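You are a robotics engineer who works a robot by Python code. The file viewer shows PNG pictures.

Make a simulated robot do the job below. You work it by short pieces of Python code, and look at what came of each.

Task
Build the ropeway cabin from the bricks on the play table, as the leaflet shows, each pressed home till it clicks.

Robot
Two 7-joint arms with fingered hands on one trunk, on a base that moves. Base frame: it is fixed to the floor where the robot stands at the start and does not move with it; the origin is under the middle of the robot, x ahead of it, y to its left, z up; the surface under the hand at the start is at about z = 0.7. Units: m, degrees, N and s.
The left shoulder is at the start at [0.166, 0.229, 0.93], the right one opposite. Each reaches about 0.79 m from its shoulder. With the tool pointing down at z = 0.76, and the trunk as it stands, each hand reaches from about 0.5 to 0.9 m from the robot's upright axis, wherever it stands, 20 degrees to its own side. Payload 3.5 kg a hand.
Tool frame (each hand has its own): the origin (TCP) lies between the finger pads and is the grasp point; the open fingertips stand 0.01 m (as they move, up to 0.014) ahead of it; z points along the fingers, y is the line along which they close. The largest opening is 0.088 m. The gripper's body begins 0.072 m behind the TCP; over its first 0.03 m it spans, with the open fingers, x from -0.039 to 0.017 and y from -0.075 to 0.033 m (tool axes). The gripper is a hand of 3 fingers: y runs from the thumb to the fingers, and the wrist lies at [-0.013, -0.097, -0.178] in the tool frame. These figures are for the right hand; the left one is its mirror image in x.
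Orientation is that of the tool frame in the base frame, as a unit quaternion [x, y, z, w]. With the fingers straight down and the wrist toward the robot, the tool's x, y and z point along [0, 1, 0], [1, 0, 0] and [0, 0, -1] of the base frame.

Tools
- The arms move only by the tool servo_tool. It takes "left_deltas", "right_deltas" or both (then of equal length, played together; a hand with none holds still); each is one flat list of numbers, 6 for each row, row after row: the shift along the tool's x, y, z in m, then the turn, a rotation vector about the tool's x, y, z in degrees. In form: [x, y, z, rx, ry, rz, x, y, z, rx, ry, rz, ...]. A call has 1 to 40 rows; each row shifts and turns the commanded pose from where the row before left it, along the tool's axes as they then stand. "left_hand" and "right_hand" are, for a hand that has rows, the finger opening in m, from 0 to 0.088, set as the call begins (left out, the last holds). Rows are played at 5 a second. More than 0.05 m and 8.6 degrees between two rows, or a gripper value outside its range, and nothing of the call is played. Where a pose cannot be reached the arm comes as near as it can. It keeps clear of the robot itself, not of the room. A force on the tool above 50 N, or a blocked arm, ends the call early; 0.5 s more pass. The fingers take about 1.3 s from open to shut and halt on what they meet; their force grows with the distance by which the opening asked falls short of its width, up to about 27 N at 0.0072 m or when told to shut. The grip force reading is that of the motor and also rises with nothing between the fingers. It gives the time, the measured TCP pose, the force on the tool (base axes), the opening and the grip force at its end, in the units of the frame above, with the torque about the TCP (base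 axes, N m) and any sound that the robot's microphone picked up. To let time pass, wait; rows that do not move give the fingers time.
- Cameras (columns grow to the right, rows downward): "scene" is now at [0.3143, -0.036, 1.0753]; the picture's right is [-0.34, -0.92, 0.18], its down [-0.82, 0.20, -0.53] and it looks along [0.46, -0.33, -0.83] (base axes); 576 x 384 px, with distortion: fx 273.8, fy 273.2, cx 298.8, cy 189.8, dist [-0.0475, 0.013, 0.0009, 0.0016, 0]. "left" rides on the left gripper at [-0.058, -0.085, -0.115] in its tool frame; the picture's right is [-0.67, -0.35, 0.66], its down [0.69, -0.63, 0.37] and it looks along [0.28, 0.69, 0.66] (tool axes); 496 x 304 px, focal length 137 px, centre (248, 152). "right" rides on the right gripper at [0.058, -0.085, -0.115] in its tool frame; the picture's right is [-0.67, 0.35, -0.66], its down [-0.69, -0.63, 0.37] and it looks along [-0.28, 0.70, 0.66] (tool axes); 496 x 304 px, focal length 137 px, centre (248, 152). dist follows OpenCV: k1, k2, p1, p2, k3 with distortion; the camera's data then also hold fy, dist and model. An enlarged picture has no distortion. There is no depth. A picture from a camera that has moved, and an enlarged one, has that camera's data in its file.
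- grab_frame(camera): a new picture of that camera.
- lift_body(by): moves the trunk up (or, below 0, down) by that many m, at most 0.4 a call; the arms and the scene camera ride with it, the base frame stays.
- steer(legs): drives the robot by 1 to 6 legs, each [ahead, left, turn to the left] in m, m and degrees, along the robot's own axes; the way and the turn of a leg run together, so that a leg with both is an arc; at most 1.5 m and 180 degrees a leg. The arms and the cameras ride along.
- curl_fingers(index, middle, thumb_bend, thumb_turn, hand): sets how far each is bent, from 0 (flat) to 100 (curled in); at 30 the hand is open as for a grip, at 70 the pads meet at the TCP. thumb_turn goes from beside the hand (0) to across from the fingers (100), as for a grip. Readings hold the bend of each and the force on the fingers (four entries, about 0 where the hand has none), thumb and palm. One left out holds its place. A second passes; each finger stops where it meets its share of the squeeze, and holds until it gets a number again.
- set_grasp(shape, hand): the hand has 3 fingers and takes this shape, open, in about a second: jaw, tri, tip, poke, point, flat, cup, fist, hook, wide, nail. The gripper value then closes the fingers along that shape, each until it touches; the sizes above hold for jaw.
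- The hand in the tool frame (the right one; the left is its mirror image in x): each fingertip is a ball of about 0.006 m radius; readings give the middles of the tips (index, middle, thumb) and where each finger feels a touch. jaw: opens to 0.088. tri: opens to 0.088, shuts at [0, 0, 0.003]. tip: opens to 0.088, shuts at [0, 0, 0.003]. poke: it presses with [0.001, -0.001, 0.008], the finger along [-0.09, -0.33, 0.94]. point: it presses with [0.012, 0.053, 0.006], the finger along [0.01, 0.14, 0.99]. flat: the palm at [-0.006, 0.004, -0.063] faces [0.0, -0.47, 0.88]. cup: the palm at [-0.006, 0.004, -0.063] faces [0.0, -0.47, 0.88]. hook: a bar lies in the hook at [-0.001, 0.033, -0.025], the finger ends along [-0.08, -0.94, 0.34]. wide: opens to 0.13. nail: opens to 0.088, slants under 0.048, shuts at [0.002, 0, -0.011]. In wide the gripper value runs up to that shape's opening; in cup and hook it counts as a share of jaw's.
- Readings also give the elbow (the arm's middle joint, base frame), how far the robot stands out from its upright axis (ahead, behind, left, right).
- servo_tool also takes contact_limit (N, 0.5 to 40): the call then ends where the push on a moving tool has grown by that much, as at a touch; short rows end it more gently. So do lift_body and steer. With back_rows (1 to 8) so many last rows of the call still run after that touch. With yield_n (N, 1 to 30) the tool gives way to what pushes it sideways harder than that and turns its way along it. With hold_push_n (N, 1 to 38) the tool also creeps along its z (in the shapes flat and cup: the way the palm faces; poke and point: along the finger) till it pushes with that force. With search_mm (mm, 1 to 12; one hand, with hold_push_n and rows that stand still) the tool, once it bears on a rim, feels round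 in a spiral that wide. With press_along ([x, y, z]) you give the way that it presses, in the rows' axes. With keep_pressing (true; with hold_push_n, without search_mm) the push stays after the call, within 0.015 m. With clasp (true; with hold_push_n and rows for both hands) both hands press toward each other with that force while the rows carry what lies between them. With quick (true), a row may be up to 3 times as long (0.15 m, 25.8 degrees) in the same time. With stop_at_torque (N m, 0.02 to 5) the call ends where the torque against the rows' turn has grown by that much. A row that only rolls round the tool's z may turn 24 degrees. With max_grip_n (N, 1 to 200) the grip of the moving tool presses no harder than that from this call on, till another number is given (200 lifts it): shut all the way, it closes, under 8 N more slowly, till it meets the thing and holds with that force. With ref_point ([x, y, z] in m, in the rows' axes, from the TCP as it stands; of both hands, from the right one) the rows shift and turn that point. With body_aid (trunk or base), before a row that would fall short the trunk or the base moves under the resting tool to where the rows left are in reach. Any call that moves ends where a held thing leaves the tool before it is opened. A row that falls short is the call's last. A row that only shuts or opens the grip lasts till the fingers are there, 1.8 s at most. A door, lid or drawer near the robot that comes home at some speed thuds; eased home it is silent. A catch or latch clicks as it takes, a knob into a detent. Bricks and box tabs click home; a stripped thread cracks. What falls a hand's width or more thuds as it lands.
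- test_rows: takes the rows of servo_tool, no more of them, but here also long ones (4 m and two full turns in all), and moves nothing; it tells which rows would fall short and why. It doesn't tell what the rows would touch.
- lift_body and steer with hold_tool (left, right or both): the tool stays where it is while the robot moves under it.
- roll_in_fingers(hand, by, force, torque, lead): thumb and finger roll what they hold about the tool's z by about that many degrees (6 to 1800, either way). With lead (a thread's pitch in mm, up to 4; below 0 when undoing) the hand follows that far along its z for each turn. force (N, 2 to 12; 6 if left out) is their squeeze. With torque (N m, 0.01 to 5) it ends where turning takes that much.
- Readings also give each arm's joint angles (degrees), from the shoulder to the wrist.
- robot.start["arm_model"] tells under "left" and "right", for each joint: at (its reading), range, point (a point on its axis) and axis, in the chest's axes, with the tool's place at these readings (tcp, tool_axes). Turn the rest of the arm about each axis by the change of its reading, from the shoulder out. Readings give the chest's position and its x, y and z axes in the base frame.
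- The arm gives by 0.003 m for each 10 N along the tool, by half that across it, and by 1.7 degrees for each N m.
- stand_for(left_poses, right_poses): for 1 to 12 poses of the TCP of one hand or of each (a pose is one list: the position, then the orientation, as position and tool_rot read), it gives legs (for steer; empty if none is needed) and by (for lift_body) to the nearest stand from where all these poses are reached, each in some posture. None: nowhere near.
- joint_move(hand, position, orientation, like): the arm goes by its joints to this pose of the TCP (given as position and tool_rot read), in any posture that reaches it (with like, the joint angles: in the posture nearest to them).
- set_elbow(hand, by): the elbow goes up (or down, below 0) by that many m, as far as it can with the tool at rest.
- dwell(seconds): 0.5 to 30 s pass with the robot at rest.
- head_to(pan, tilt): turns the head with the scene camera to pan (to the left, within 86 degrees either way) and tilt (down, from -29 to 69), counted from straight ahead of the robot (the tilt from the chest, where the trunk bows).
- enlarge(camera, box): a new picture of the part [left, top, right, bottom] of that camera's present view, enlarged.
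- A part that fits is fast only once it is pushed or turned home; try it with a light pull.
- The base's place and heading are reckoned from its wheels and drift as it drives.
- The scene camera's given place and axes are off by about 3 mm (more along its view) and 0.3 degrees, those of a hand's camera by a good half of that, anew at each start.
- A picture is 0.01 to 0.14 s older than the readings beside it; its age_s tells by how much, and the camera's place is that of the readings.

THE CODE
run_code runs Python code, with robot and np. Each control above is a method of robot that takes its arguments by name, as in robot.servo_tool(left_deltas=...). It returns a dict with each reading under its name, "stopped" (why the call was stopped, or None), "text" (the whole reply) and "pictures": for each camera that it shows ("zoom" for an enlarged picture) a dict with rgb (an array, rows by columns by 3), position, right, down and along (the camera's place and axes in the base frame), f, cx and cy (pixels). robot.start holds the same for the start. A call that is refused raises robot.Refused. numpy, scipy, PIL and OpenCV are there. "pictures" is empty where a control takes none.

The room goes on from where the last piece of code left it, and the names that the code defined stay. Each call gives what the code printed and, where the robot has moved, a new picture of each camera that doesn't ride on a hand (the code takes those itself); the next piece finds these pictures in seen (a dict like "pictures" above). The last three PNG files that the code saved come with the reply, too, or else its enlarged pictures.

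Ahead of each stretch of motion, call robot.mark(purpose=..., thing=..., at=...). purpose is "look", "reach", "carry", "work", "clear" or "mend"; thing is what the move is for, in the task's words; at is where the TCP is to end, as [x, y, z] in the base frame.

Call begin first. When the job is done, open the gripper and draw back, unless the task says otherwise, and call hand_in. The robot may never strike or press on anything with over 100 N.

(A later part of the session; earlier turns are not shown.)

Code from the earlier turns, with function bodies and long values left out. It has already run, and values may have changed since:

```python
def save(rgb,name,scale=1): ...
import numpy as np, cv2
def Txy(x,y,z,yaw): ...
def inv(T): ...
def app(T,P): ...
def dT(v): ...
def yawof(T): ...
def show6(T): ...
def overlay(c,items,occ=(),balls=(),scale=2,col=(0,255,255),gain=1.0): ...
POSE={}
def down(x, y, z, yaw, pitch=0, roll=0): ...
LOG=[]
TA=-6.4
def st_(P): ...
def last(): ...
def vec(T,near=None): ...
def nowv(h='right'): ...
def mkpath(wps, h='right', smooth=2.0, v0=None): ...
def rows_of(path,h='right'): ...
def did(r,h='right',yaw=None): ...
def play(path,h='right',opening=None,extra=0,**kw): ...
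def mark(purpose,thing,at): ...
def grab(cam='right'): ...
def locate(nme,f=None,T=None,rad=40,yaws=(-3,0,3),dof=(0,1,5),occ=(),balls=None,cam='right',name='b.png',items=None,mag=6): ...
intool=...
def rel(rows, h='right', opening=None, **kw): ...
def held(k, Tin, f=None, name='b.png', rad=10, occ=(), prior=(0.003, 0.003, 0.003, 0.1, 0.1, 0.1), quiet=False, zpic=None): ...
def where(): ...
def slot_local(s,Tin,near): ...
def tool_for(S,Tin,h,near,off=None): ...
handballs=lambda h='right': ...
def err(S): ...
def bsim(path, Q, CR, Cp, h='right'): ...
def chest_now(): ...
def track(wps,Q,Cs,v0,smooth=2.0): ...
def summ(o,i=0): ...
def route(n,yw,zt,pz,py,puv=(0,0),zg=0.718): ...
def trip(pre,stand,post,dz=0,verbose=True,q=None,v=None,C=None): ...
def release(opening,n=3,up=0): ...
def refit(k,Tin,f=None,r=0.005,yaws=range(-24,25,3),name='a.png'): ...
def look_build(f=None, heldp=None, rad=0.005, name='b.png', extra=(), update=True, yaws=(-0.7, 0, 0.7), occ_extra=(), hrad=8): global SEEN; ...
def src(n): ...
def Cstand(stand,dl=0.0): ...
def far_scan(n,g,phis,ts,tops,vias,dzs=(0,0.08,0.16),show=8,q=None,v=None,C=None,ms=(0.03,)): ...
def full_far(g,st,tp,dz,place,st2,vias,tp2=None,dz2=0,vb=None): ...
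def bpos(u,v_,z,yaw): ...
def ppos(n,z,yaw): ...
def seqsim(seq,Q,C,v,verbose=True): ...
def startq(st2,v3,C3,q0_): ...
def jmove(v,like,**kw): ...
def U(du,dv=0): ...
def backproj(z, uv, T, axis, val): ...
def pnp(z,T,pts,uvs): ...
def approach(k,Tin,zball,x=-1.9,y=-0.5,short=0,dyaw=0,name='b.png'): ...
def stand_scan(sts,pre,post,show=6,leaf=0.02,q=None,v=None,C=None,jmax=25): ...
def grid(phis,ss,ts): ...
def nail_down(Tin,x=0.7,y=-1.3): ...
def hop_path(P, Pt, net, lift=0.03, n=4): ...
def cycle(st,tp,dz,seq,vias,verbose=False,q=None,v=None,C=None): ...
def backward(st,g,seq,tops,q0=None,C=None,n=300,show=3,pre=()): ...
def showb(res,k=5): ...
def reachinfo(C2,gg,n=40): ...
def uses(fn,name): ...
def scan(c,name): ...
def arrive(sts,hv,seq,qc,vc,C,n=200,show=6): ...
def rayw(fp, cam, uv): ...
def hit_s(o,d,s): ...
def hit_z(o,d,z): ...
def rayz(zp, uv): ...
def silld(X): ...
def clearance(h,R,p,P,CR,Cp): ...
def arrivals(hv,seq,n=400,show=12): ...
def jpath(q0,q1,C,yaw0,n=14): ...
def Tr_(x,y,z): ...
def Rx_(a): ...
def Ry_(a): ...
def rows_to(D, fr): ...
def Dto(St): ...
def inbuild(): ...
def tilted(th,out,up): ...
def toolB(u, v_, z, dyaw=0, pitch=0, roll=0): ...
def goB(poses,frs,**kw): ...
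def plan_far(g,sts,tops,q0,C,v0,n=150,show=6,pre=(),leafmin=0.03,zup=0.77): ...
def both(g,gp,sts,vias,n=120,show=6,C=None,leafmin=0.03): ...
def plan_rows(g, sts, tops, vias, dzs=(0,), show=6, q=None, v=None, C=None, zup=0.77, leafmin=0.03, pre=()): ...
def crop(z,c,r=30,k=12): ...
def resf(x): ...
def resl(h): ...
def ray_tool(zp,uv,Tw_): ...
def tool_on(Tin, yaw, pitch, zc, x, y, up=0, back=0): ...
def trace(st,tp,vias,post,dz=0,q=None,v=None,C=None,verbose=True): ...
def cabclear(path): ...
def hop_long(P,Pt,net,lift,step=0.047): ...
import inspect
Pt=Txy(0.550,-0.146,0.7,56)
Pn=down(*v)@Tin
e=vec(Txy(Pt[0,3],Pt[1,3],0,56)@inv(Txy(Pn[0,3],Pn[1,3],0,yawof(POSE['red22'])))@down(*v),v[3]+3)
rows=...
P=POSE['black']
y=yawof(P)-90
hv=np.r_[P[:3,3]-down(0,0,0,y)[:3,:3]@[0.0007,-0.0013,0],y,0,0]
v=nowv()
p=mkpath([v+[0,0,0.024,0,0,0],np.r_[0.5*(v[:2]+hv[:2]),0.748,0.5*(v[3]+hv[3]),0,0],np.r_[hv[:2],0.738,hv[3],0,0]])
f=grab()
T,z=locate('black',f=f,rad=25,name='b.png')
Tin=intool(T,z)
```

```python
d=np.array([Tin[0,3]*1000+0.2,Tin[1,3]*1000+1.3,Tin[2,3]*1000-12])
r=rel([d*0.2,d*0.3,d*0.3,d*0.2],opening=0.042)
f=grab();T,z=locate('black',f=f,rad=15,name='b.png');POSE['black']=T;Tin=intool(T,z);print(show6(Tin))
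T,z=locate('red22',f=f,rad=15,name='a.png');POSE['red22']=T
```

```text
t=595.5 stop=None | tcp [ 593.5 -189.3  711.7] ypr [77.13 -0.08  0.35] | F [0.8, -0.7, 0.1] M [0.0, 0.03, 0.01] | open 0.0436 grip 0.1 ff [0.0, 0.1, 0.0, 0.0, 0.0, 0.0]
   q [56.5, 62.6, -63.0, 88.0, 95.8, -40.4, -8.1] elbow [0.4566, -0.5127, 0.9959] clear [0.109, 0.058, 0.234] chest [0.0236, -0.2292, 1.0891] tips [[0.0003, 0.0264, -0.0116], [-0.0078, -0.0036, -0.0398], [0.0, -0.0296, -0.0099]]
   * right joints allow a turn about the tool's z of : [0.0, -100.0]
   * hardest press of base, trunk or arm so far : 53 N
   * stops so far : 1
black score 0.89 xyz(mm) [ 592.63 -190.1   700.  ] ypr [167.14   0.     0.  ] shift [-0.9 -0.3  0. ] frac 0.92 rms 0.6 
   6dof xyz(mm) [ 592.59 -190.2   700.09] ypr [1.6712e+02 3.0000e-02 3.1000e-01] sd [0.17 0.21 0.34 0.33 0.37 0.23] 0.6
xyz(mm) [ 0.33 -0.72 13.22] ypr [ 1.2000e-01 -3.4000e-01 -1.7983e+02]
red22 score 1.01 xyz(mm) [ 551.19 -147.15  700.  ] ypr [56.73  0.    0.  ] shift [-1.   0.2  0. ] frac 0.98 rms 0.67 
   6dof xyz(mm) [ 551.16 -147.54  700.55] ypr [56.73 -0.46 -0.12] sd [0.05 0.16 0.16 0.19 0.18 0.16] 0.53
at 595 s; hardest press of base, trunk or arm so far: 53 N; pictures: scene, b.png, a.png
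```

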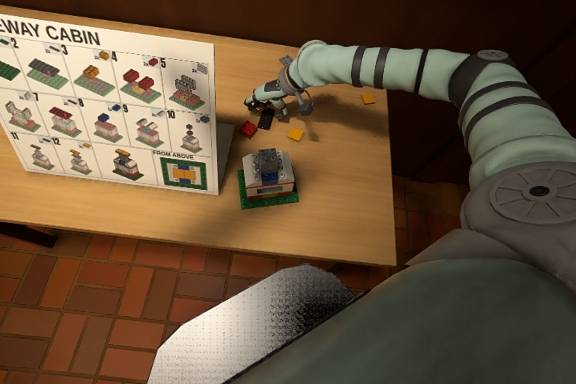

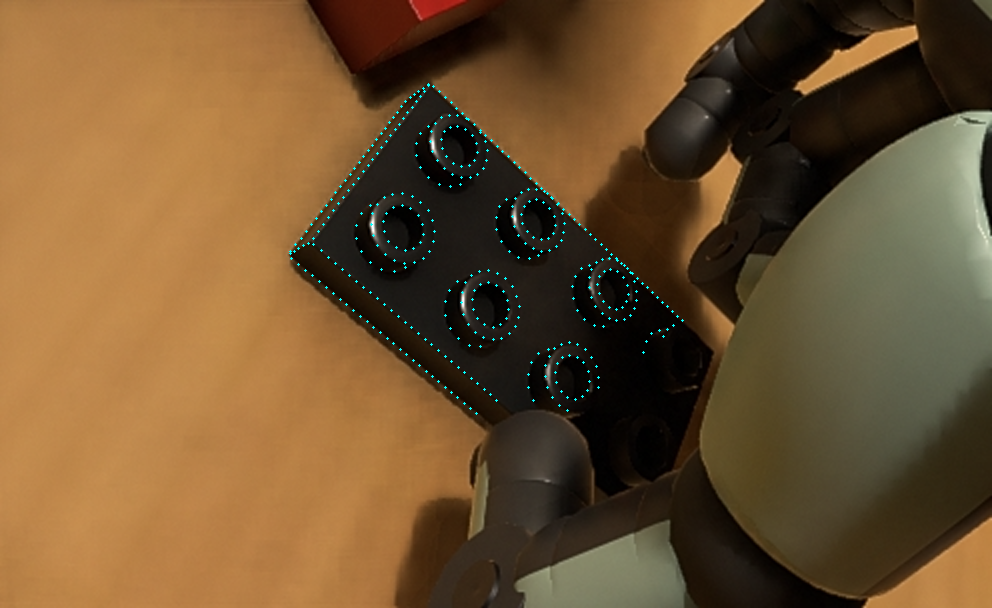

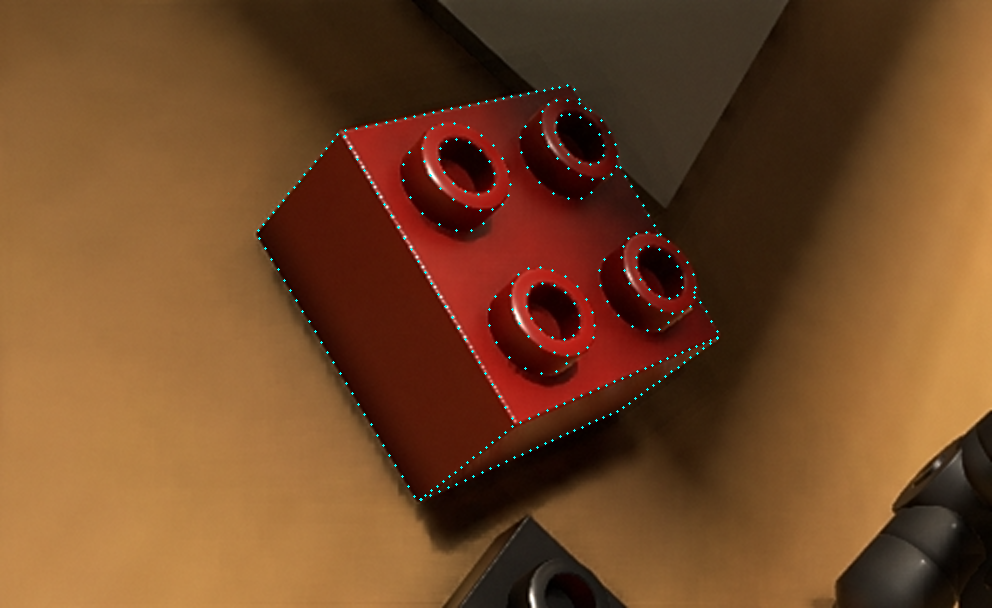

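```python
r=nail_down(Tin,x=0.2,y=-1.0)
P=POSE['black'];R_=POSE['red22'];Pt=Txy(R_[0,3],R_[1,3],0.7,170)
v=nowv();dy=(yawof(Pt)-yawof(P)+180)%360-180
e=vec(Txy(Pt[0,3],Pt[1,3],0,yawof(Pt))@inv(Txy(P[0,3],P[1,3],0,yawof(P)))@down(*v),v[3]+dy)
hp=[]
for k,z_ in ((0,0.011),(0.03,0.033),(0.38,0.044),(0.84,0.041),(1,0.032),(1,0.027)):
    w=v+(e-v)*k;w[2]=v[2]+z_;hp.append(w)
rw=rows_of(hp)
mark('carry','black 2x4 plate',hp[-1][:3])
r=rel([(0,0,0)]*3,opening=0,max_grip_n=4,hold_push_n=3)
v2=nowv();print(v2-v)
r=did(robot.servo_tool(right_deltas=rw),'right')
f=grab()
r=rel([(0,0,1.5)]*4,contact_limit=1.2)
save(f['rgb'],'a.png');f2=grab();save(f2['rgb'],'b.png')
```

```text
t=596.3 stop=None | tcp [ 594.7 -187.1  696.2] ypr [77.13 -0.08  0.35] | F [-0.9, 0.0, 0.1] M [-0.02, -0.01, -0.01] | open 0.0417 grip 0.1 ff [0.0, 0.0, 0.0, 0.1, 0.1, 0.0]
   q [55.5, 60.8, -63.1, 85.8, 95.4, -39.4, -10.0] elbow [0.4541, -0.5041, 0.9875] clear [0.105, 0.042, 0.231] chest [0.0236, -0.2292, 1.0891] tips [[0.0003, 0.0264, -0.0116], [-0.008, -0.0028, -0.0387], [-0.0014, -0.0284, -0.0105]]
   * right joints allow a turn about the tool's z of : [0.0, -90.0]
   * hardest press of base, trunk or arm so far : 53 N
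   * stops so far : 1
t=597.4 stop=stopped in row 3 (right hand): the force on the tool changed by as much as was asked; the commanded pose now lies on the row's line, as far along as the tool got | tcp [ 594.7 -187.2  695.9] ypr [77.13 -0.08  0.35] | F [-0.8, 0.1, 0.4] M [0.02, 0.0, 0.02] | open 0.0416 grip 0.1 ff [0.2, 0.0, 0.0, 0.0, 0.1, 0.1]
   q [55.4, 60.7, -63.0, 85.6, 95.4, -39.3, -10.2] elbow [0.4539, -0.5088, 0.9847] clear [0.105, 0.042, 0.231] chest [0.0236, -0.2292, 1.0891] tips [[0.0003, 0.0264, -0.0116], [-0.008, -0.0028, -0.0387], [-0.0014, -0.0284, -0.0105]]
   * right joints allow a turn about the tool's z of : [0.0, -90.0]
   * hardest press of base, trunk or arm so far : 53 N
   * stops so far : 1
   * stopped in row 3 (right hand) : the force on the tool changed by as much as was asked; the commanded pose now lies on the row's line, as far along as the tool got
t=599.0 stop=None | tcp [ 593.5 -189.6  695. ] ypr [77.13 -0.08  0.35] | F [-1.3, -1.4, 2.6] M [-0.02, -0.01, 0.03] | open 0.0268 grip 4.1 ff [6.2, 0.1, 0.0, 0.0, 5.2, 0.0]
   q [55.2, 60.7, -63.0, 85.5, 95.6, -39.2, -10.5] elbow [0.453, -0.5102, 0.9837] clear [0.107, 0.041, 0.231] chest [0.023, -0.2293, 1.0892] tips [[0.0009, 0.018, -0.011], [-0.0065, -0.0028, -0.0453], [0.001, -0.0223, -0.0112]]
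   * left_mean force : [-0.04, 0.03, -0.08]
   * right_mean force : [-0.24, 0.32, 3.11]
   * right_touch : [[0.0018, 0.0151, -0.0089], None, [0.0009, -0.0164, -0.0102]]
   * right joints allow a turn about the tool's z of : [0.0, -90.0]
   * hardest press of base, trunk or arm so far : 53 N
   * stops so far : 1
[-0.00114851 -0.00237717 -0.0009      0.          0.          0.        ]
t=600.5 stop=None | tcp [ 551.2 -144.2  721.8] ypr [7.978e+01 2.000e-02 2.300e-01] | F [0.6, -1.7, 3.5] M [-0.04, 0.03, 0.03] | open 0.0261 grip 3.9 ff [4.3, 0.0, 0.0, 0.0, 5.7, 0.0]
   q [59.1, 59.3, -64.8, 94.6, 84.8, -43.1, 6.2] elbow [0.4629, -0.4931, 0.9904] clear [0.056, 0.068, 0.229] chest [0.023, -0.2294, 1.0892] tips [[0.0011, 0.019, -0.0099], [-0.0066, -0.0033, -0.0466], [0.0011, -0.0211, -0.0113]]
   * right_touch : [[0.0001, 0.0143, -0.0073], None, [0.0001, -0.0167, -0.006]]
   * right joints allow a turn about the tool's z of : [160.0, -230.0]
   * hardest press of base, trunk or arm so far : 53 N
   * stops so far : 1
t=601.3 stop=stopped in row 2 (right hand): the force on the tool changed by as much as was asked; the commanded pose now lies on the row's line, as far along as the tool got | tcp [ 551.4 -144.2  722.2] ypr [7.978e+01 2.000e-02 2.300e-01] | F [0.1, 0.0, 1.5] M [-0.04, -0.03, 0.01] | open 0.0259 grip 3.6 ff [3.4, 0.0, 0.0, 0.0, 3.4, 0.0]
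   q [59.1, 59.4, -64.8, 94.7, 85.0, -43.1, 6.2] elbow [0.4629, -0.4931, 0.9904] clear [0.056, 0.068, 0.229] chest [0.0234, -0.2291, 1.0891] tips [[0.0012, 0.0179, -0.0101], [-0.0066, -0.0033, -0.0466], [0.0017, -0.0213, -0.0107]]
   * right_touch : [[-0.0015, 0.0151, -0.0065], None, [-0.0004, -0.0171, -0.0058]]
   * right joints allow a turn about the tool's z of : [160.0, -230.0]
   * hardest press of base, trunk or arm so far : 53 N
   * stops so far : 1
   * stopped in row 2 (right hand) : the force on the tool changed by as much as was asked; the commanded pose now lies on the row's line, as far along as the tool got
at 601 s; hardest press of base, trunk or arm so far: 53 N; pictures: scene, a.png, b.png
```

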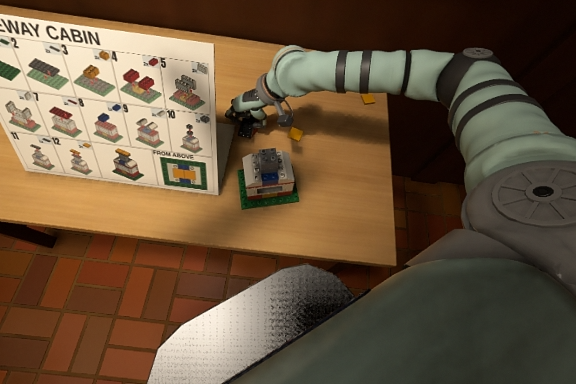

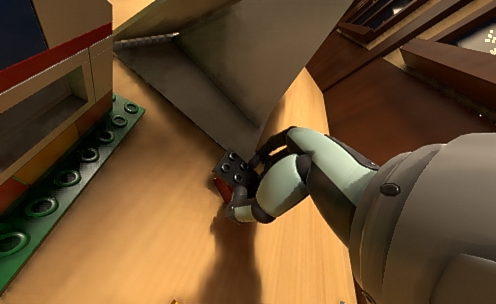

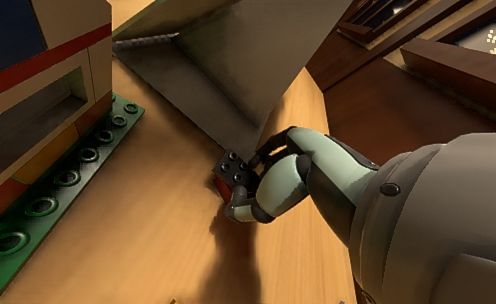

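```python
f=grab()
Tb=Txy(0.5512,-0.1455,0.7226,170)
T,z=locate('black',f=f,T=Tb,rad=20,name=None)
Tr,z2=locate('red22',f=f,rad=10,occ=[('p24',z['fit6'])],name=None)
save(overlay(z,[('p24',z['fit6']),('b22',Tr)],(),handballs(),gain=1.5)['rgb'],'a.png')
r=robot.enlarge(camera='scene',box=[215,100,285,150]);save(r['pictures']['zoom']['rgb'],'b.png')
```

```text
black score 0.78 xyz(mm) [ 552.52 -144.58  722.6 ] ypr [170.01   0.     0.  ] shift [1.3 0.9 0. ] frac 0.89 rms 0.75 
   6dof xyz(mm) [ 551.94 -145.83  724.39] ypr [169.61   0.84   0.67] sd [0.17 0.25 0.35 0.38 0.39 0.25] 0.52
red22 score 0.92 xyz(mm) [ 552.97 -147.21  700.  ] ypr [57.14  0.    0.  ] shift [ 1.8 -0.1  0. ] frac 1.0 rms 0.36 
   6dof xyz(mm) [ 559.58 -138.24  679.45] ypr [57.7   5.1   0.98] sd [25.78 34.13 69.08 15.28 10.96  0.92] 0.25
at 601 s; hardest press of base, trunk or arm so far: 53 N; pictures: a.png, b.png
```

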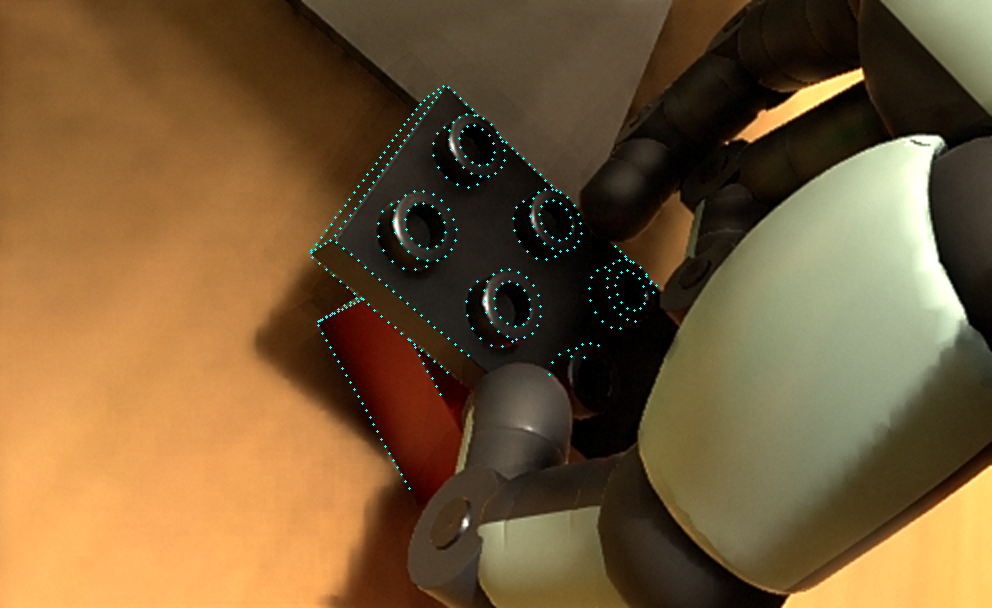

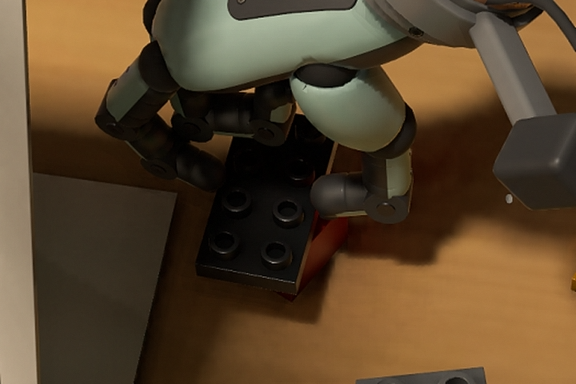

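```python
POSE['red22']=Tr;POSE['black']=T
mark('reach','black 2x4 plate',nowv()[:3]+[0,0,0.007])
r=rel([(0,0,0)]*2+[(0,0,-2),(-0.6,0,-10),(-0.6,0,-13),(0,0,-5)],opening=0.044)
robot.set_grasp(shape='jaw',hand='right')
f=grab();T,z=locate('black',f=f,rad=15,name='b.png');POSE['black']=T;Tin=intool(z['fit6'],z);print(show6(Tin),show6(intool(T,z)))
```

```text
t=604.3 stop=None | tcp [ 553.2 -144.4  750.9] ypr [7.978e+01 3.000e-02 3.400e-01] | F [-0.5, 0.4, 0.1] M [-0.02, 0.02, 0.01] | open 0.0440 grip 0.0 ff [0.0, 0.0, 0.1, 0.0, 0.0, 0.1]
   q [61.3, 61.8, -64.0, 97.6, 87.5, -45.8, 8.2] elbow [0.4656, -0.4955, 1.0073] clear [0.058, 0.097, 0.232] chest [0.0235, -0.2291, 1.0891] tips [[0.0, 0.0283, -0.0106], [-0.0075, -0.0026, -0.0399], [0.0004, -0.0296, -0.0116]]
   * right joints allow a turn about the tool's z of : [110.0, -230.0]
   * hardest press of base, trunk or arm so far : 53 N
   * stops so far : 1
black score 0.79 xyz(mm) [ 552.17 -145.26  722.6 ] ypr [170.64   0.     0.  ] shift [-0.4 -0.7  0. ] frac 0.89 rms 0.79 
   6dof xyz(mm) [ 551.39 -146.67  725.  ] ypr [170.4    0.44   1.05] sd [0.14 0.19 0.33 0.35 0.35 0.2 ] 0.54
xyz(mm) [ 2.3  -2.26 27.79] ypr [  -0.61   -0.62 -178.83] xyz(mm) [ 1.77 -0.74 30.2 ] ypr [  -0.85   -0.18 -179.88]
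at 606 s; hardest press of base, trunk or arm so far: 53 N; pictures: scene, b.png
```

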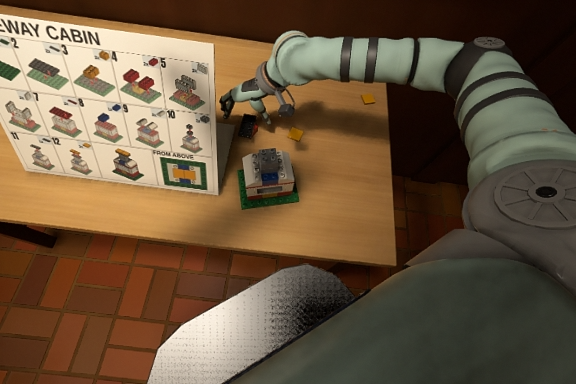

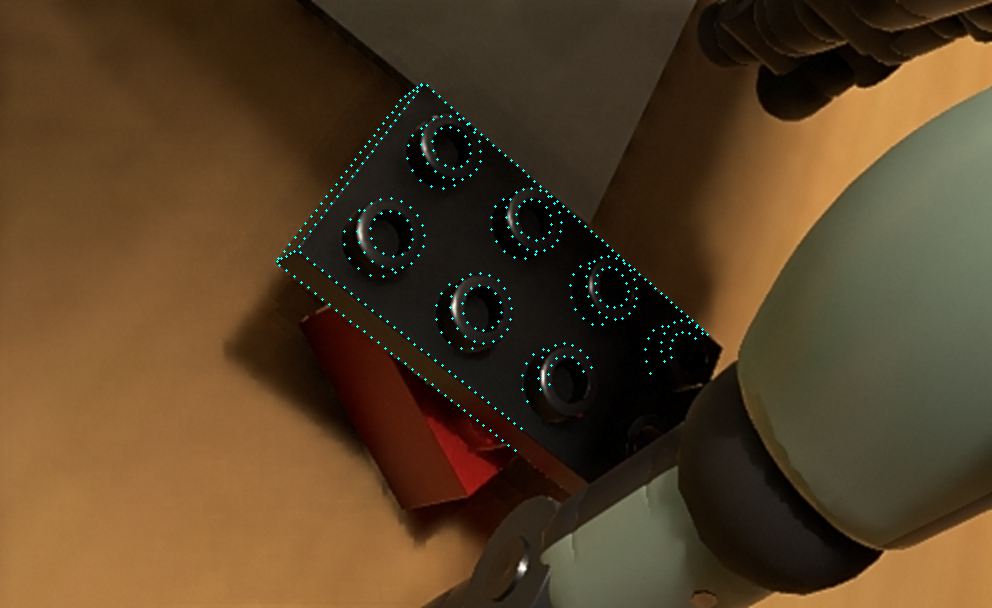

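```python
d=np.array([2.1+1.9,-1.7+0.5,28.3-6.8,0,0,-0.7])
r=rel([d*[0.4,0.4,0.15,0,0,0.4],d*[0.4,0.4,0.3,0,0,0.4],d*[0.2,0.2,0.35,0,0,0.2],d*[0,0,0.2,0,0,0]],opening=0.048)
Tin=inv(dT(np.r_[d[:3]/1000,np.radians(d[3:])]))@Tin
Tin,z=held('p24',Tin)
```

```text
t=606.9 stop=None | tcp [ 548.7 -145.4  730.7] ypr [8.023e+01 3.000e-02 3.400e-01] | F [-0.3, 0.0, 0.5] M [-0.01, 0.02, 0.0] | open 0.0481 grip 0.1 ff [0.0, 0.0, 0.0, 0.1, 0.0, 0.0]
   q [59.3, 60.2, -64.4, 96.2, 85.6, -43.9, 6.5] elbow [0.4618, -0.4945, 0.9956] clear [0.057, 0.077, 0.23] chest [0.0235, -0.2291, 1.0891] tips [[0.0054, 0.0308, 0.0034], [-0.0094, 0.0314, 0.0033], [0.0, -0.0293, 0.0032]]
   * right joints allow a turn about the tool's z of : [120.0, -230.0]
   * hardest press of base, trunk or arm so far : 53 N
   * stops so far : 1
held p24 xyz(mm) [-2.45 -0.62  6.7 ] ypr [ 1.000e-02 -8.400e-01 -1.789e+02] sd [0.16 0.22 0.33 0.33 0.35 0.21] frac 0.94 rms 0.57
at 607 s; hardest press of base, trunk or arm so far: 53 N; pictures: scene, b.png
```

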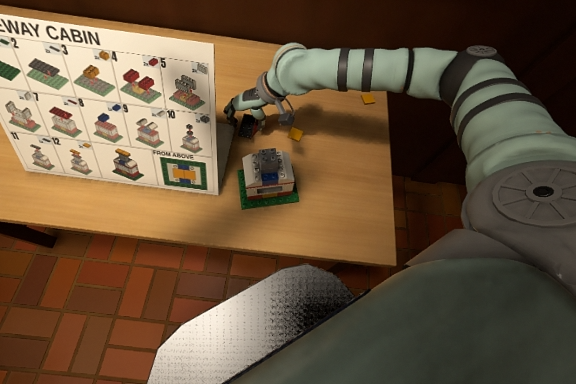

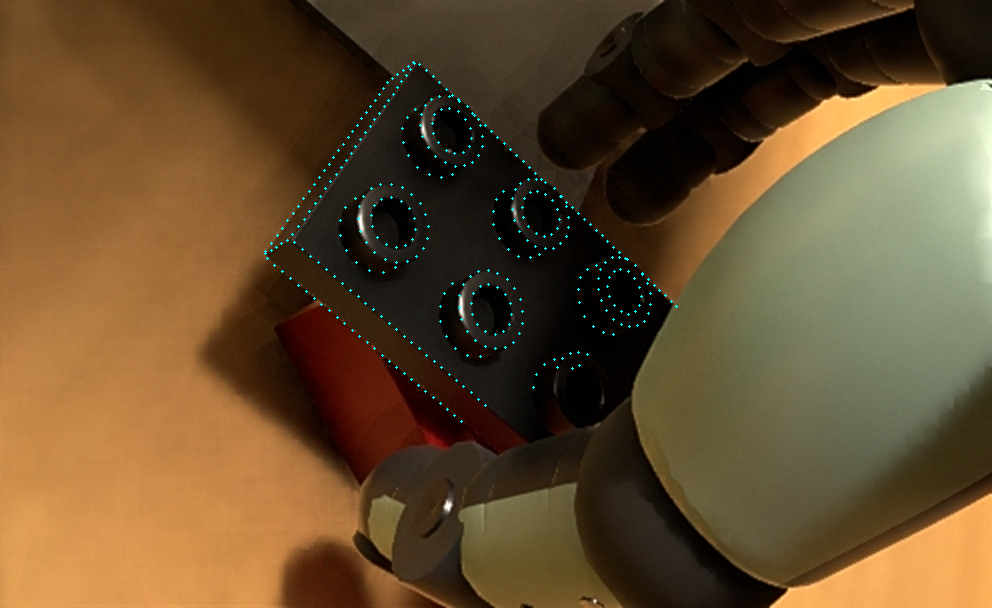

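```python
r=rel([(0,0,0)]*3,opening=0,max_grip_n=10)
Tin,z=held('p24',Tin)
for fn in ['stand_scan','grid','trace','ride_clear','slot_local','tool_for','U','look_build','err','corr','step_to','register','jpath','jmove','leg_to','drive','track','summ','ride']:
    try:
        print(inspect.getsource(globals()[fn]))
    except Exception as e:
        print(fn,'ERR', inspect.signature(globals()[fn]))
```

```text
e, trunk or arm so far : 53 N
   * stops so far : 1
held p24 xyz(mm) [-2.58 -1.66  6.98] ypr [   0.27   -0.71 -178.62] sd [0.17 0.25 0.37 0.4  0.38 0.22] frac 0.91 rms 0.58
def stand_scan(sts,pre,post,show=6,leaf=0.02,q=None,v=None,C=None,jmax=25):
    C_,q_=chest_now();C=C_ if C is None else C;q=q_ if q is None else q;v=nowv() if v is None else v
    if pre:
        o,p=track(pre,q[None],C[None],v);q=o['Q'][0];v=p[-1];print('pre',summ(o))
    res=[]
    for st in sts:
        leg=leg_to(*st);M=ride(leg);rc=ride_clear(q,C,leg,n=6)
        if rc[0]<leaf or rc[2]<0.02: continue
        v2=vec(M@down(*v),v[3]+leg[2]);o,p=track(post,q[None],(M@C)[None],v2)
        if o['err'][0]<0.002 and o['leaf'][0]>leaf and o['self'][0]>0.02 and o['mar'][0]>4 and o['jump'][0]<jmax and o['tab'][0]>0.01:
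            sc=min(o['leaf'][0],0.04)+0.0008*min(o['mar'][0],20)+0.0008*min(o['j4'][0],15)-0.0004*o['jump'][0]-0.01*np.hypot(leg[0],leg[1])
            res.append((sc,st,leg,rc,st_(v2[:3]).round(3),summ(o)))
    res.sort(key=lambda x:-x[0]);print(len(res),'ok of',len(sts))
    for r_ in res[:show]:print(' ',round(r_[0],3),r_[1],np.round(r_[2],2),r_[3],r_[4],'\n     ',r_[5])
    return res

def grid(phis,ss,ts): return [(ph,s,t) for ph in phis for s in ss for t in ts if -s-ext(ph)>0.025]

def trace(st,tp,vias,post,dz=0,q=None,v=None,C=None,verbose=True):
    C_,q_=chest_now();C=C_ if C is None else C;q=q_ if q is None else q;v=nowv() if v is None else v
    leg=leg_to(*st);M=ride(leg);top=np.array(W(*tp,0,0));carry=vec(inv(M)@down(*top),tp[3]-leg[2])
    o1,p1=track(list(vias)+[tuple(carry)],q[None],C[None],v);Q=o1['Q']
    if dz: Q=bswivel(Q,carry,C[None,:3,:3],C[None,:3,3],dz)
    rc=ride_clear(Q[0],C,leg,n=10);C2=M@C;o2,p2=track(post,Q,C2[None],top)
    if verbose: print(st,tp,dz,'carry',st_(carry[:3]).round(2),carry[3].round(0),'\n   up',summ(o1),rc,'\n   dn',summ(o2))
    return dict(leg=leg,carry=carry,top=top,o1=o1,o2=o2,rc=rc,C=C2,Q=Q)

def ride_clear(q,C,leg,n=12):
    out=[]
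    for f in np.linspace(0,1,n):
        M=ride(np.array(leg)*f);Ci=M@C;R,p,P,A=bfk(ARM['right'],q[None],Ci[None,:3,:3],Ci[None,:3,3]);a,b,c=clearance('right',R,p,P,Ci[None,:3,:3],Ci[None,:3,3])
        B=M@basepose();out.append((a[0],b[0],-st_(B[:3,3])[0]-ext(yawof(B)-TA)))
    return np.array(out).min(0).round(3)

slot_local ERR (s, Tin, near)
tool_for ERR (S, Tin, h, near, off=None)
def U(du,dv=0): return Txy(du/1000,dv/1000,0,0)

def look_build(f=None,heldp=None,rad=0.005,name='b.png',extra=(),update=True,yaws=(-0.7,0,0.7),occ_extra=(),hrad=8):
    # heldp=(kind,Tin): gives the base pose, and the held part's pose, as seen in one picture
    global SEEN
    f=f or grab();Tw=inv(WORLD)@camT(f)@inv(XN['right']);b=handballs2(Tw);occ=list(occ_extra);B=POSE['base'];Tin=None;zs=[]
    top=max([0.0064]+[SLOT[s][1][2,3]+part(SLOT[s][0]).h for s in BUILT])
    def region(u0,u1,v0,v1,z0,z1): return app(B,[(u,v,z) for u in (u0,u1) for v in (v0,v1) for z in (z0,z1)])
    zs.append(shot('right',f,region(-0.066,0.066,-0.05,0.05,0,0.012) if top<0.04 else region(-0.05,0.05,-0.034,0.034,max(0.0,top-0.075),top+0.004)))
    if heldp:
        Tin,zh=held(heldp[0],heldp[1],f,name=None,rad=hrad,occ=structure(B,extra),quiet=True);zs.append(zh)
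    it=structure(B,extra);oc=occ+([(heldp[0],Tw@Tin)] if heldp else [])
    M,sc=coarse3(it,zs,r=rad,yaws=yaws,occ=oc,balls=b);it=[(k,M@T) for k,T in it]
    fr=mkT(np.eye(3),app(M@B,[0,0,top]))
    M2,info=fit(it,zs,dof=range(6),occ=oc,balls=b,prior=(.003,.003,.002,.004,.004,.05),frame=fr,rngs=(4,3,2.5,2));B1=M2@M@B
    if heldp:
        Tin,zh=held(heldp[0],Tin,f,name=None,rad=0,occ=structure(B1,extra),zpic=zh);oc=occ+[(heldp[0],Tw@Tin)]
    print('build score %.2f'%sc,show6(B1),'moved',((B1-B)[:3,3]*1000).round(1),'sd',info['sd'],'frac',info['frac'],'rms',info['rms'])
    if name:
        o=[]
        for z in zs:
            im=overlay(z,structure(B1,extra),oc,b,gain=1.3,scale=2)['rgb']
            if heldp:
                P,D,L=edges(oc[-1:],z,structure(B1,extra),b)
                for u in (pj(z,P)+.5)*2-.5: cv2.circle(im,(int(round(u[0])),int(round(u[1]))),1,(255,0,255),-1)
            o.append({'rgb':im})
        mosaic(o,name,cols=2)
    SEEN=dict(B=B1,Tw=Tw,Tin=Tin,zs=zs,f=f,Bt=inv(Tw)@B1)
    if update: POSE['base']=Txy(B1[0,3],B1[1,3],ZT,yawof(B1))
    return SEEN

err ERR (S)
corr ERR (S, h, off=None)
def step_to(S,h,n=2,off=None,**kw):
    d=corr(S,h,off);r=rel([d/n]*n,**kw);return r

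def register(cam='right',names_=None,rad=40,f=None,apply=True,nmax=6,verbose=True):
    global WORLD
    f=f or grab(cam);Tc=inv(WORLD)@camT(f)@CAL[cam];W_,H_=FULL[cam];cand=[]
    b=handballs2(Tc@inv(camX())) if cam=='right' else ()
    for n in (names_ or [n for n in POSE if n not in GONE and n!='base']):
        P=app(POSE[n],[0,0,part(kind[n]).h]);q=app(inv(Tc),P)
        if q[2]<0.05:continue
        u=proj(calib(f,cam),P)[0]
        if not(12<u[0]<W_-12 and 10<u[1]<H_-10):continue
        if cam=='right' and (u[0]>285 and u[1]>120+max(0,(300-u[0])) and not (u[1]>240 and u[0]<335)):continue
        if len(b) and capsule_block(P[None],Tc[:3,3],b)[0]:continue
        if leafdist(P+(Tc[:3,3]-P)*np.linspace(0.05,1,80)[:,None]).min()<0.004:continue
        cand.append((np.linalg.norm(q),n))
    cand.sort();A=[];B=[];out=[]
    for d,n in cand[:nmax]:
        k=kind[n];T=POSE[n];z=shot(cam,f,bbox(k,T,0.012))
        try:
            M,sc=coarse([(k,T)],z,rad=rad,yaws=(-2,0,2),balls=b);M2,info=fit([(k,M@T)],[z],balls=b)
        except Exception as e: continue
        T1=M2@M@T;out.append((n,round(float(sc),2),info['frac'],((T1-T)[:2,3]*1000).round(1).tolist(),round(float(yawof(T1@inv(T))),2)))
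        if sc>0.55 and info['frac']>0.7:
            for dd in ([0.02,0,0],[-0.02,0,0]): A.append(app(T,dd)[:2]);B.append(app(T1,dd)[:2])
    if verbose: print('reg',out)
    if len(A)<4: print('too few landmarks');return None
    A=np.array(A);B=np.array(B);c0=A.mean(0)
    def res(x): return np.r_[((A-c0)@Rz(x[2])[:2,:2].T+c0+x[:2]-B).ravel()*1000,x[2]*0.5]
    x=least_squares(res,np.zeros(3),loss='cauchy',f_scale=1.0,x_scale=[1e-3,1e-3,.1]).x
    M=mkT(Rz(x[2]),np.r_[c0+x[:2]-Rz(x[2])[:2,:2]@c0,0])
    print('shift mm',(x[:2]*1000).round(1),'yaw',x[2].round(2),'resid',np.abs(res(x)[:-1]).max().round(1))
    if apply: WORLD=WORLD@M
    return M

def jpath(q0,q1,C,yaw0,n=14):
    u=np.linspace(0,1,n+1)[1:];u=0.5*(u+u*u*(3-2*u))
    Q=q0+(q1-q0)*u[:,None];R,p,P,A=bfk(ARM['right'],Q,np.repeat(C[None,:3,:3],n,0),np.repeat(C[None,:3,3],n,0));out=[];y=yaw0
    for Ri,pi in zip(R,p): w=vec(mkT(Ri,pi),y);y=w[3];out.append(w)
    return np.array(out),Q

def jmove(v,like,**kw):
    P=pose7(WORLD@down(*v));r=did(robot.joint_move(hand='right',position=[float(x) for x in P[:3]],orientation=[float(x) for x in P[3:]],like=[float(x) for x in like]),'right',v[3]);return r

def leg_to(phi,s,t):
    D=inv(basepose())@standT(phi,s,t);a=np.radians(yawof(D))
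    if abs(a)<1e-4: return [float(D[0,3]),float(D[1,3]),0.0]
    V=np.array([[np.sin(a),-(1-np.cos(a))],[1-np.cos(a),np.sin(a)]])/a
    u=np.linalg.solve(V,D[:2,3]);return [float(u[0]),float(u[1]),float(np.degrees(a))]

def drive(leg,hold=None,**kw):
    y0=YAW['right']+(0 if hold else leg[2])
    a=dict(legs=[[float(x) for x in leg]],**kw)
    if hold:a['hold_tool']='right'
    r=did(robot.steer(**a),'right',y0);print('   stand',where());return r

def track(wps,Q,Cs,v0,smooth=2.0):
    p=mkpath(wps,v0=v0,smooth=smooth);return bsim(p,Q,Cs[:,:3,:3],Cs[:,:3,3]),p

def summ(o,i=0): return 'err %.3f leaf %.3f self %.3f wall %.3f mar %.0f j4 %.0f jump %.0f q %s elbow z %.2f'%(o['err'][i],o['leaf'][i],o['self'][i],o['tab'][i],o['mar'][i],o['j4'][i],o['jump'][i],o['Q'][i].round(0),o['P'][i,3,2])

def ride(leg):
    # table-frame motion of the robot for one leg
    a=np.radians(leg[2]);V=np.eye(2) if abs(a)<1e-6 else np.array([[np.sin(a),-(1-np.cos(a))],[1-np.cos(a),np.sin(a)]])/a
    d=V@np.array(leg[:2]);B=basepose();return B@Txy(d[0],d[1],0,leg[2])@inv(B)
at 609 s; hardest press of base, trunk or arm so far: 53 N; pictures: scene, b.png
```

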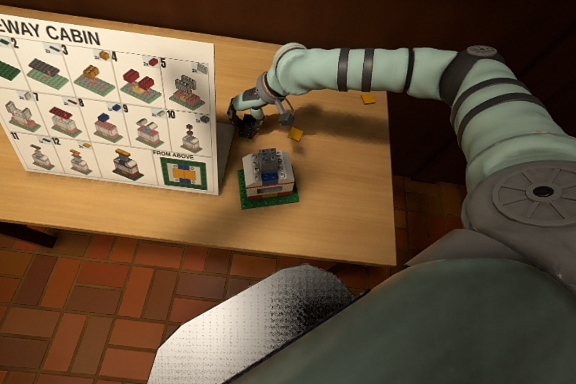

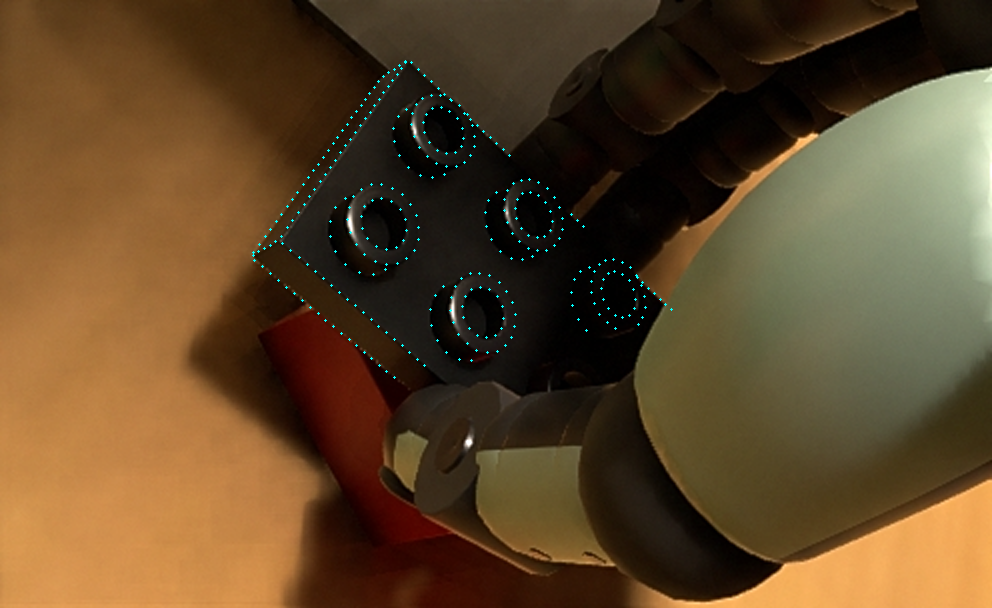

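```python
print(last()['text'][:900])
S=slot_local('bk',Tin,11);tv=tool_for(S,Tin,0.016,11);print(tv,st_(tv[:3]))
print('red',st_(POSE['red22'][:3,3]),'tA',st_(POSE['tileA'][:3,3]),'tB',st_(POSE['tileB'][:3,3]),where(),TA)
v=nowv();C,q=chest_now()
o,p=track([tuple(v[:4]+[0,0,0.06,0]),(0.50,-0.17,0.89,50),(tv[0],tv[1],0.89,tv[3]),tuple(tv[:4])],q[None],C[None],v);print(summ(o),cabclear(p).round(3))
o,p=track([tuple(v[:4]+[0,0,0.06,0]),(0.50,-0.17,0.89,130),(tv[0],tv[1],0.89,tv[3]+180),tuple(tv[:4]+[0,0,0,180])],q[None],C[None],v);print(summ(o),cabclear(p).round(3))
```

```text
time_s: 608.6
left_position: [0.3951, -0.0142, 1.175]
left_tool_rot: [0.502, 0.865, 0.001, -0.001]
left_ft_force: [-0.9, 0.2, 0.8]
left_mean force: [0.14, 0.21, -0.13]
left_moment: [-0.01, 0.01, 0.02]
left_opening: 0.0878
left_gripper_force: 0.0
left_shape: jaw
left_bend: [30.0, 30.0, 30.0, 97.0]
left_finger forces: [0.0, 0.0, 0.0, 0.0, 0.0, 0.1]
left_fingertips: [[-0.0055, 0.0488, 0.0024], [0.0093, 0.0497, 0.0031], [-0.0004, -0.0502, 0.0014]]
left_joint angles: [150.6, 49.3, -94.0, 99.6, 131.6, -95.5, 108.8]
left_elbow: [0.0862, 0.1409, 1.3467]
right_position: [0.5475, -0.134, 0.7309]
right_tool_rot: [0.075, 0.997, 0.0, -0.003]
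right_ft_force: [-0.5, -0.3, 0.2]
right_mean force: [0.03, 0.14, 0.01]
right_moment: [-0.03, 0.01, -0.02]
right_opening: 0.0254
right_gripper_force: 10.0
right_shape: jaw
right_bend: [59.0, 58.0, 58.0, 100.0]
right_finger forces: [6.2, 2.8, 0.0, 0.0, 9.1, 0.0]
ri
[ 0.40506229 -0.19866421  0.85744887  9.63599556 -1.37921842  0.70649597] [0.14493303 0.29633812 0.85744887]
red [0.28617887 0.36395919 0.7       ] tA [0.29314152 0.24647416 0.7       ] tB [0.44742243 0.05583463 0.7       ] [34.936 -0.268  0.201] -6.4
err 0.120 leaf 0.014 self 0.109 wall 0.088 mar 1 j4 1 jump 58 q [  52.   44.  -45.  143.  129. -163.  171.] elbow z 0.92 [ 0.027  0.037  0.055  0.073  0.07   0.061  0.049  0.034  0.021  0.013
  0.005 -0.01  -0.021]
err 0.001 leaf 0.002 self 0.208 wall 0.088 mar 5 j4 37 jump 10 q [  75.   58.  -63.  107.  155. -114.  -58.] elbow z 1.04 [ 0.027  0.038  0.058  0.074  0.073  0.072  0.069  0.064  0.059  0.049
  0.038  0.028  0.02   0.015  0.012  0.005 -0.01  -0.021]
at 609 s; hardest press of base, trunk or arm so far: 53 N; pictures: none, as the robot has not moved
```

```python
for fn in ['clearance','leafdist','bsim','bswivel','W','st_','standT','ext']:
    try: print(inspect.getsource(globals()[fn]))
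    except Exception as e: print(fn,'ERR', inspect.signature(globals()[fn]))
print(o.keys())
Q=q[None];vv=v
for w in p:
    oo=bsim([w],Q,C[None,:3,:3],C[None,:3,3]);Q=oo['Q'];print(np.round(w[:4],3),summ(oo))
```

```text
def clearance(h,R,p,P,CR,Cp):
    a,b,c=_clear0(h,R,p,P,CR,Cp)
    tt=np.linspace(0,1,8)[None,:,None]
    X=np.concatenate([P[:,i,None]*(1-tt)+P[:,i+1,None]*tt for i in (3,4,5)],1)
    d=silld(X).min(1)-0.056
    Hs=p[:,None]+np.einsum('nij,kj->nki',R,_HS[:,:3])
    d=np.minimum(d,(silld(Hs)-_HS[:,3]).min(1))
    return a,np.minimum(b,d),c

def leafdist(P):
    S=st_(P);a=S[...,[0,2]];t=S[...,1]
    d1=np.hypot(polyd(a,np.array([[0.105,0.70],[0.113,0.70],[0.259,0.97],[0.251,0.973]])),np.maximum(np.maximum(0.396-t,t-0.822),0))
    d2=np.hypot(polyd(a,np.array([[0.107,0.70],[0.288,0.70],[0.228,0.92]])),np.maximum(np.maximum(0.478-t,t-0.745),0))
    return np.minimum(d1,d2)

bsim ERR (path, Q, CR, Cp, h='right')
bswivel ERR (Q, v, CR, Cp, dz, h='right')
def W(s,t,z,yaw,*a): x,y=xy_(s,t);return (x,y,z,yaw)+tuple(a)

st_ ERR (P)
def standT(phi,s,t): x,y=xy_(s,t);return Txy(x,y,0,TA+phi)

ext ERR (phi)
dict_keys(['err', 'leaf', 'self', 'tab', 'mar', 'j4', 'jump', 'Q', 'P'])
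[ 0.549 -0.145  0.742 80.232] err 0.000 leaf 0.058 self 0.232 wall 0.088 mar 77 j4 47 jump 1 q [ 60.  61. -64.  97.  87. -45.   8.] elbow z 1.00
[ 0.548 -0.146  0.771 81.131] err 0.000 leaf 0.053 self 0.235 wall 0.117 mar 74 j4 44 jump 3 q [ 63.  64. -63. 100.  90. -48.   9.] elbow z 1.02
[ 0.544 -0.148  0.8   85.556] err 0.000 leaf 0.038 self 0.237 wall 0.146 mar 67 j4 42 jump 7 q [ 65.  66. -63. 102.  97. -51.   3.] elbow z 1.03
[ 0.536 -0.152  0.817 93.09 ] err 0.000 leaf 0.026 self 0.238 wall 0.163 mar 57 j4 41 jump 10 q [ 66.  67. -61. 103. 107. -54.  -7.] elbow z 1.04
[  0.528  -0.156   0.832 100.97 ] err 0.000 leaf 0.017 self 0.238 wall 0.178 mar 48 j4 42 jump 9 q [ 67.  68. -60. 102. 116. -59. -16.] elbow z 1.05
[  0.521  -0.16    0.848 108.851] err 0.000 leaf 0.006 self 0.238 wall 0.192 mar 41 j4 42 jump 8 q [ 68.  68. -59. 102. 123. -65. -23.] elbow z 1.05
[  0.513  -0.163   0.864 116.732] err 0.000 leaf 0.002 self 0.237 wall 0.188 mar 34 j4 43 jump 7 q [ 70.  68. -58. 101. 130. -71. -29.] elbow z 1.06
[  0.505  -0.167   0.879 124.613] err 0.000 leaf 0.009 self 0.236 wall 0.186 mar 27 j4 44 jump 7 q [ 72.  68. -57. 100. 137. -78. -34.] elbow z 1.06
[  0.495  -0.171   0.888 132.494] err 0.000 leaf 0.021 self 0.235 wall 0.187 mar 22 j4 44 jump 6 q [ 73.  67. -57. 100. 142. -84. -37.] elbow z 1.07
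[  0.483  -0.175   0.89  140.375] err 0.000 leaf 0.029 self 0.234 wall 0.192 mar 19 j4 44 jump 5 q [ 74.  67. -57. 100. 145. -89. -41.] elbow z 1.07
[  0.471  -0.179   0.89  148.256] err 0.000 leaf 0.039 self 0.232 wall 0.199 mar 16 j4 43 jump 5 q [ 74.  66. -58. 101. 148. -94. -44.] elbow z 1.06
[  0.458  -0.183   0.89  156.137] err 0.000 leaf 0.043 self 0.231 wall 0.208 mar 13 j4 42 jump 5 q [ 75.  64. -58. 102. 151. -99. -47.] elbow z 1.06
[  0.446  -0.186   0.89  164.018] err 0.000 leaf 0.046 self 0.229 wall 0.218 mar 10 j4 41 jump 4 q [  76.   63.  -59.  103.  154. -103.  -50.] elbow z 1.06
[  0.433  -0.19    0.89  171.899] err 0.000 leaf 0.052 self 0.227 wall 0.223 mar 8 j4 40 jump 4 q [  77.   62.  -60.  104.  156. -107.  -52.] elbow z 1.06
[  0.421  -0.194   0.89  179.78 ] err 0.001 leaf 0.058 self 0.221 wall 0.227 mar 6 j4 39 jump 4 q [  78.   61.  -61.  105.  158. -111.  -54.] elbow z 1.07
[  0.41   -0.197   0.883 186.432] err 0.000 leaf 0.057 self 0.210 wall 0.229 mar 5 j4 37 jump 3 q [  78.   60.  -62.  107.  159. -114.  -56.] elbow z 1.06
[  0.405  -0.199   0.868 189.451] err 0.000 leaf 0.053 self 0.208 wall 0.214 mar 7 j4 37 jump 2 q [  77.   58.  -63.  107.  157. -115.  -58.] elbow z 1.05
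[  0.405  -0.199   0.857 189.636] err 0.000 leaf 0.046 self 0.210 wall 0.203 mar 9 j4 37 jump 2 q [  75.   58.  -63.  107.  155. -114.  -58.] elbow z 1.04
at 609 s; hardest press of base, trunk or arm so far: 53 N; pictures: none, as the robot has not moved
```

```python
S=slot_local('bk',Tin,189);tv=tool_for(S,Tin,0.016,189);print(tv)
for vias in ([(0.549,-0.152,0.765,82),(0.53,-0.20,0.83,112),(0.46,-0.215,0.875,160),(tv[0]+0.004,tv[1]-0.002,0.873,tv[3]-2)],
             [(0.549,-0.150,0.760,82),(0.53,-0.21,0.82,115),(0.47,-0.22,0.868,160),(tv[0]+0.006,tv[1]-0.002,0.872,tv[3]-3)]):
    wp=[np.r_[w,0,0] for w in vias]+[tv]
    o,p=track(wp,q[None],C[None],v);print(len(p),summ(o),cabclear(p).round(3))
    # clearance of the plate to the cabin
    Bi=inv(POSE['base']);out=[]
    for w in p:
        X=app(Bi@down(*w)@Tin,[(a,b,0) for a in (-.032,0,.032) for b in (-.016,.016)]);d=[]
        for hx,hy,hz in ((.048,.032,.100),(.016,.016,.138)):
            d.append(np.linalg.norm(np.maximum(np.c_[np.abs(X[:,0])-hx,np.abs(X[:,1])-hy,X[:,2]-hz],0),axis=1).min())
        out.append(min(d))
    print(np.round(out,3))
print(robot.test_rows(right_deltas=rows_of(p))['text'])
```

```text
[  0.40296319  -0.20408656   0.85744887 189.63599556  -1.37921842
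   0.70649597]
17 err 0.001 leaf 0.046 self 0.207 wall 0.087 mar 7 j4 37 jump 11 q [  76.   58.  -64.  107.  157. -114.  -59.] elbow z 1.05 [ 0.027  0.036  0.055  0.074  0.069  0.064  0.057  0.051  0.041  0.031
  0.022  0.014  0.005 -0.003 -0.007 -0.014 -0.021]
[0.086 0.084 0.079 0.075 0.067 0.061 0.055 0.05  0.042 0.036 0.036 0.037
 0.031 0.029 0.026 0.019 0.012]
17 err 0.000 leaf 0.046 self 0.207 wall 0.087 mar 7 j4 37 jump 11 q [  76.   58.  -65.  107.  157. -114.  -59.] elbow z 1.05 [ 0.027  0.035  0.052  0.073  0.068  0.062  0.056  0.05   0.04   0.033
  0.028  0.018  0.006 -0.004 -0.009 -0.015 -0.021]
[0.086 0.084 0.08  0.075 0.067 0.059 0.053 0.048 0.046 0.043 0.041 0.039
 0.029 0.025 0.024 0.018 0.012]
every row is in reach
right fingertips at the last pose, as now bent (base frame): [[0.386, -0.205, 0.852], [0.383, -0.191, 0.853], [0.424, -0.192, 0.852]]
at 609 s; hardest press of base, trunk or arm so far: 53 N; pictures: scene
```

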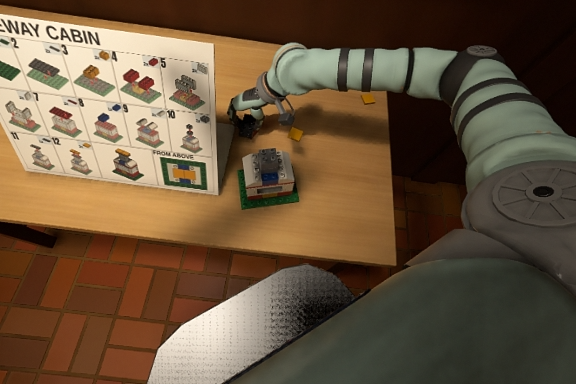

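```python
tv[4:]=0
mark('carry','black 2x4 plate',[tv[0],tv[1],0.8415])
wp=[np.r_[w,0,0] for w in [(v[0],v[1],0.740,v[3]),(0.549,-0.152,0.765,83),(0.53,-0.21,0.82,115),(0.47,-0.22,0.868,160),(tv[0]+0.006,tv[1]-0.002,0.872,tv[3]-3)]]+[tv]
r=play(mkpath(wp))
f=grab();save(f['rgb'],'a.png')
look_build(f,heldp=('p24',Tin),rad=0.007,hrad=5);err(S)
```

```text
t=612.4 stop=None | tcp [ 404.4 -206.1  856.2] ypr [1.9012e+02 6.0000e-02 2.5000e-01] | F [1.3, 0.0, -0.4] M [0.0, -0.01, 0.01] | open 0.0264 grip 9.9 ff [6.1, 3.7, 0.0, 0.1, 9.8, 0.1]
   q [75.9, 59.3, -63.9, 108.6, 155.3, -113.4, -59.4] elbow [0.4831, -0.4537, 1.052] clear [0.051, 0.202, 0.206] chest [0.0236, -0.2292, 1.0892] tips [[0.0045, 0.0179, 0.0039], [-0.0103, 0.0195, 0.0034], [0.0, -0.021, 0.0026]]
   * right_touch : [[0.0051, 0.0142, 0.0034], [-0.0102, 0.0148, 0.0029], [-0.0001, -0.0166, 0.0017]]
   * right joints allow a turn about the tool's z of : [120.0, -160.0]
   * hardest press of base, trunk or arm so far : 53 N
   * stops so far : 1
held p24 xyz(mm) [-2.99 -2.34  6.23] ypr [  -0.9    -1.52 -177.66] sd [0.24 0.07 0.3  0.33 0.36 0.19] frac 0.93 rms 0.63
build score 0.83 xyz(mm) [ 403.28 -195.73  700.34] ypr [-8.051e+01 -1.100e-01  6.000e-02] moved [-0.7  5.6  0.3] sd [0.07 0.06 0.15 0.04 0.03 0.03] frac 0.86 rms 0.79
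off slot: u 6.43 v 1.08 up 16.23 mm | tilt about u 2.17 about v 1.55 yaw 1.48 deg
at 612 s; hardest press of base, trunk or arm so far: 53 N; pictures: scene, a.png, b.png
```

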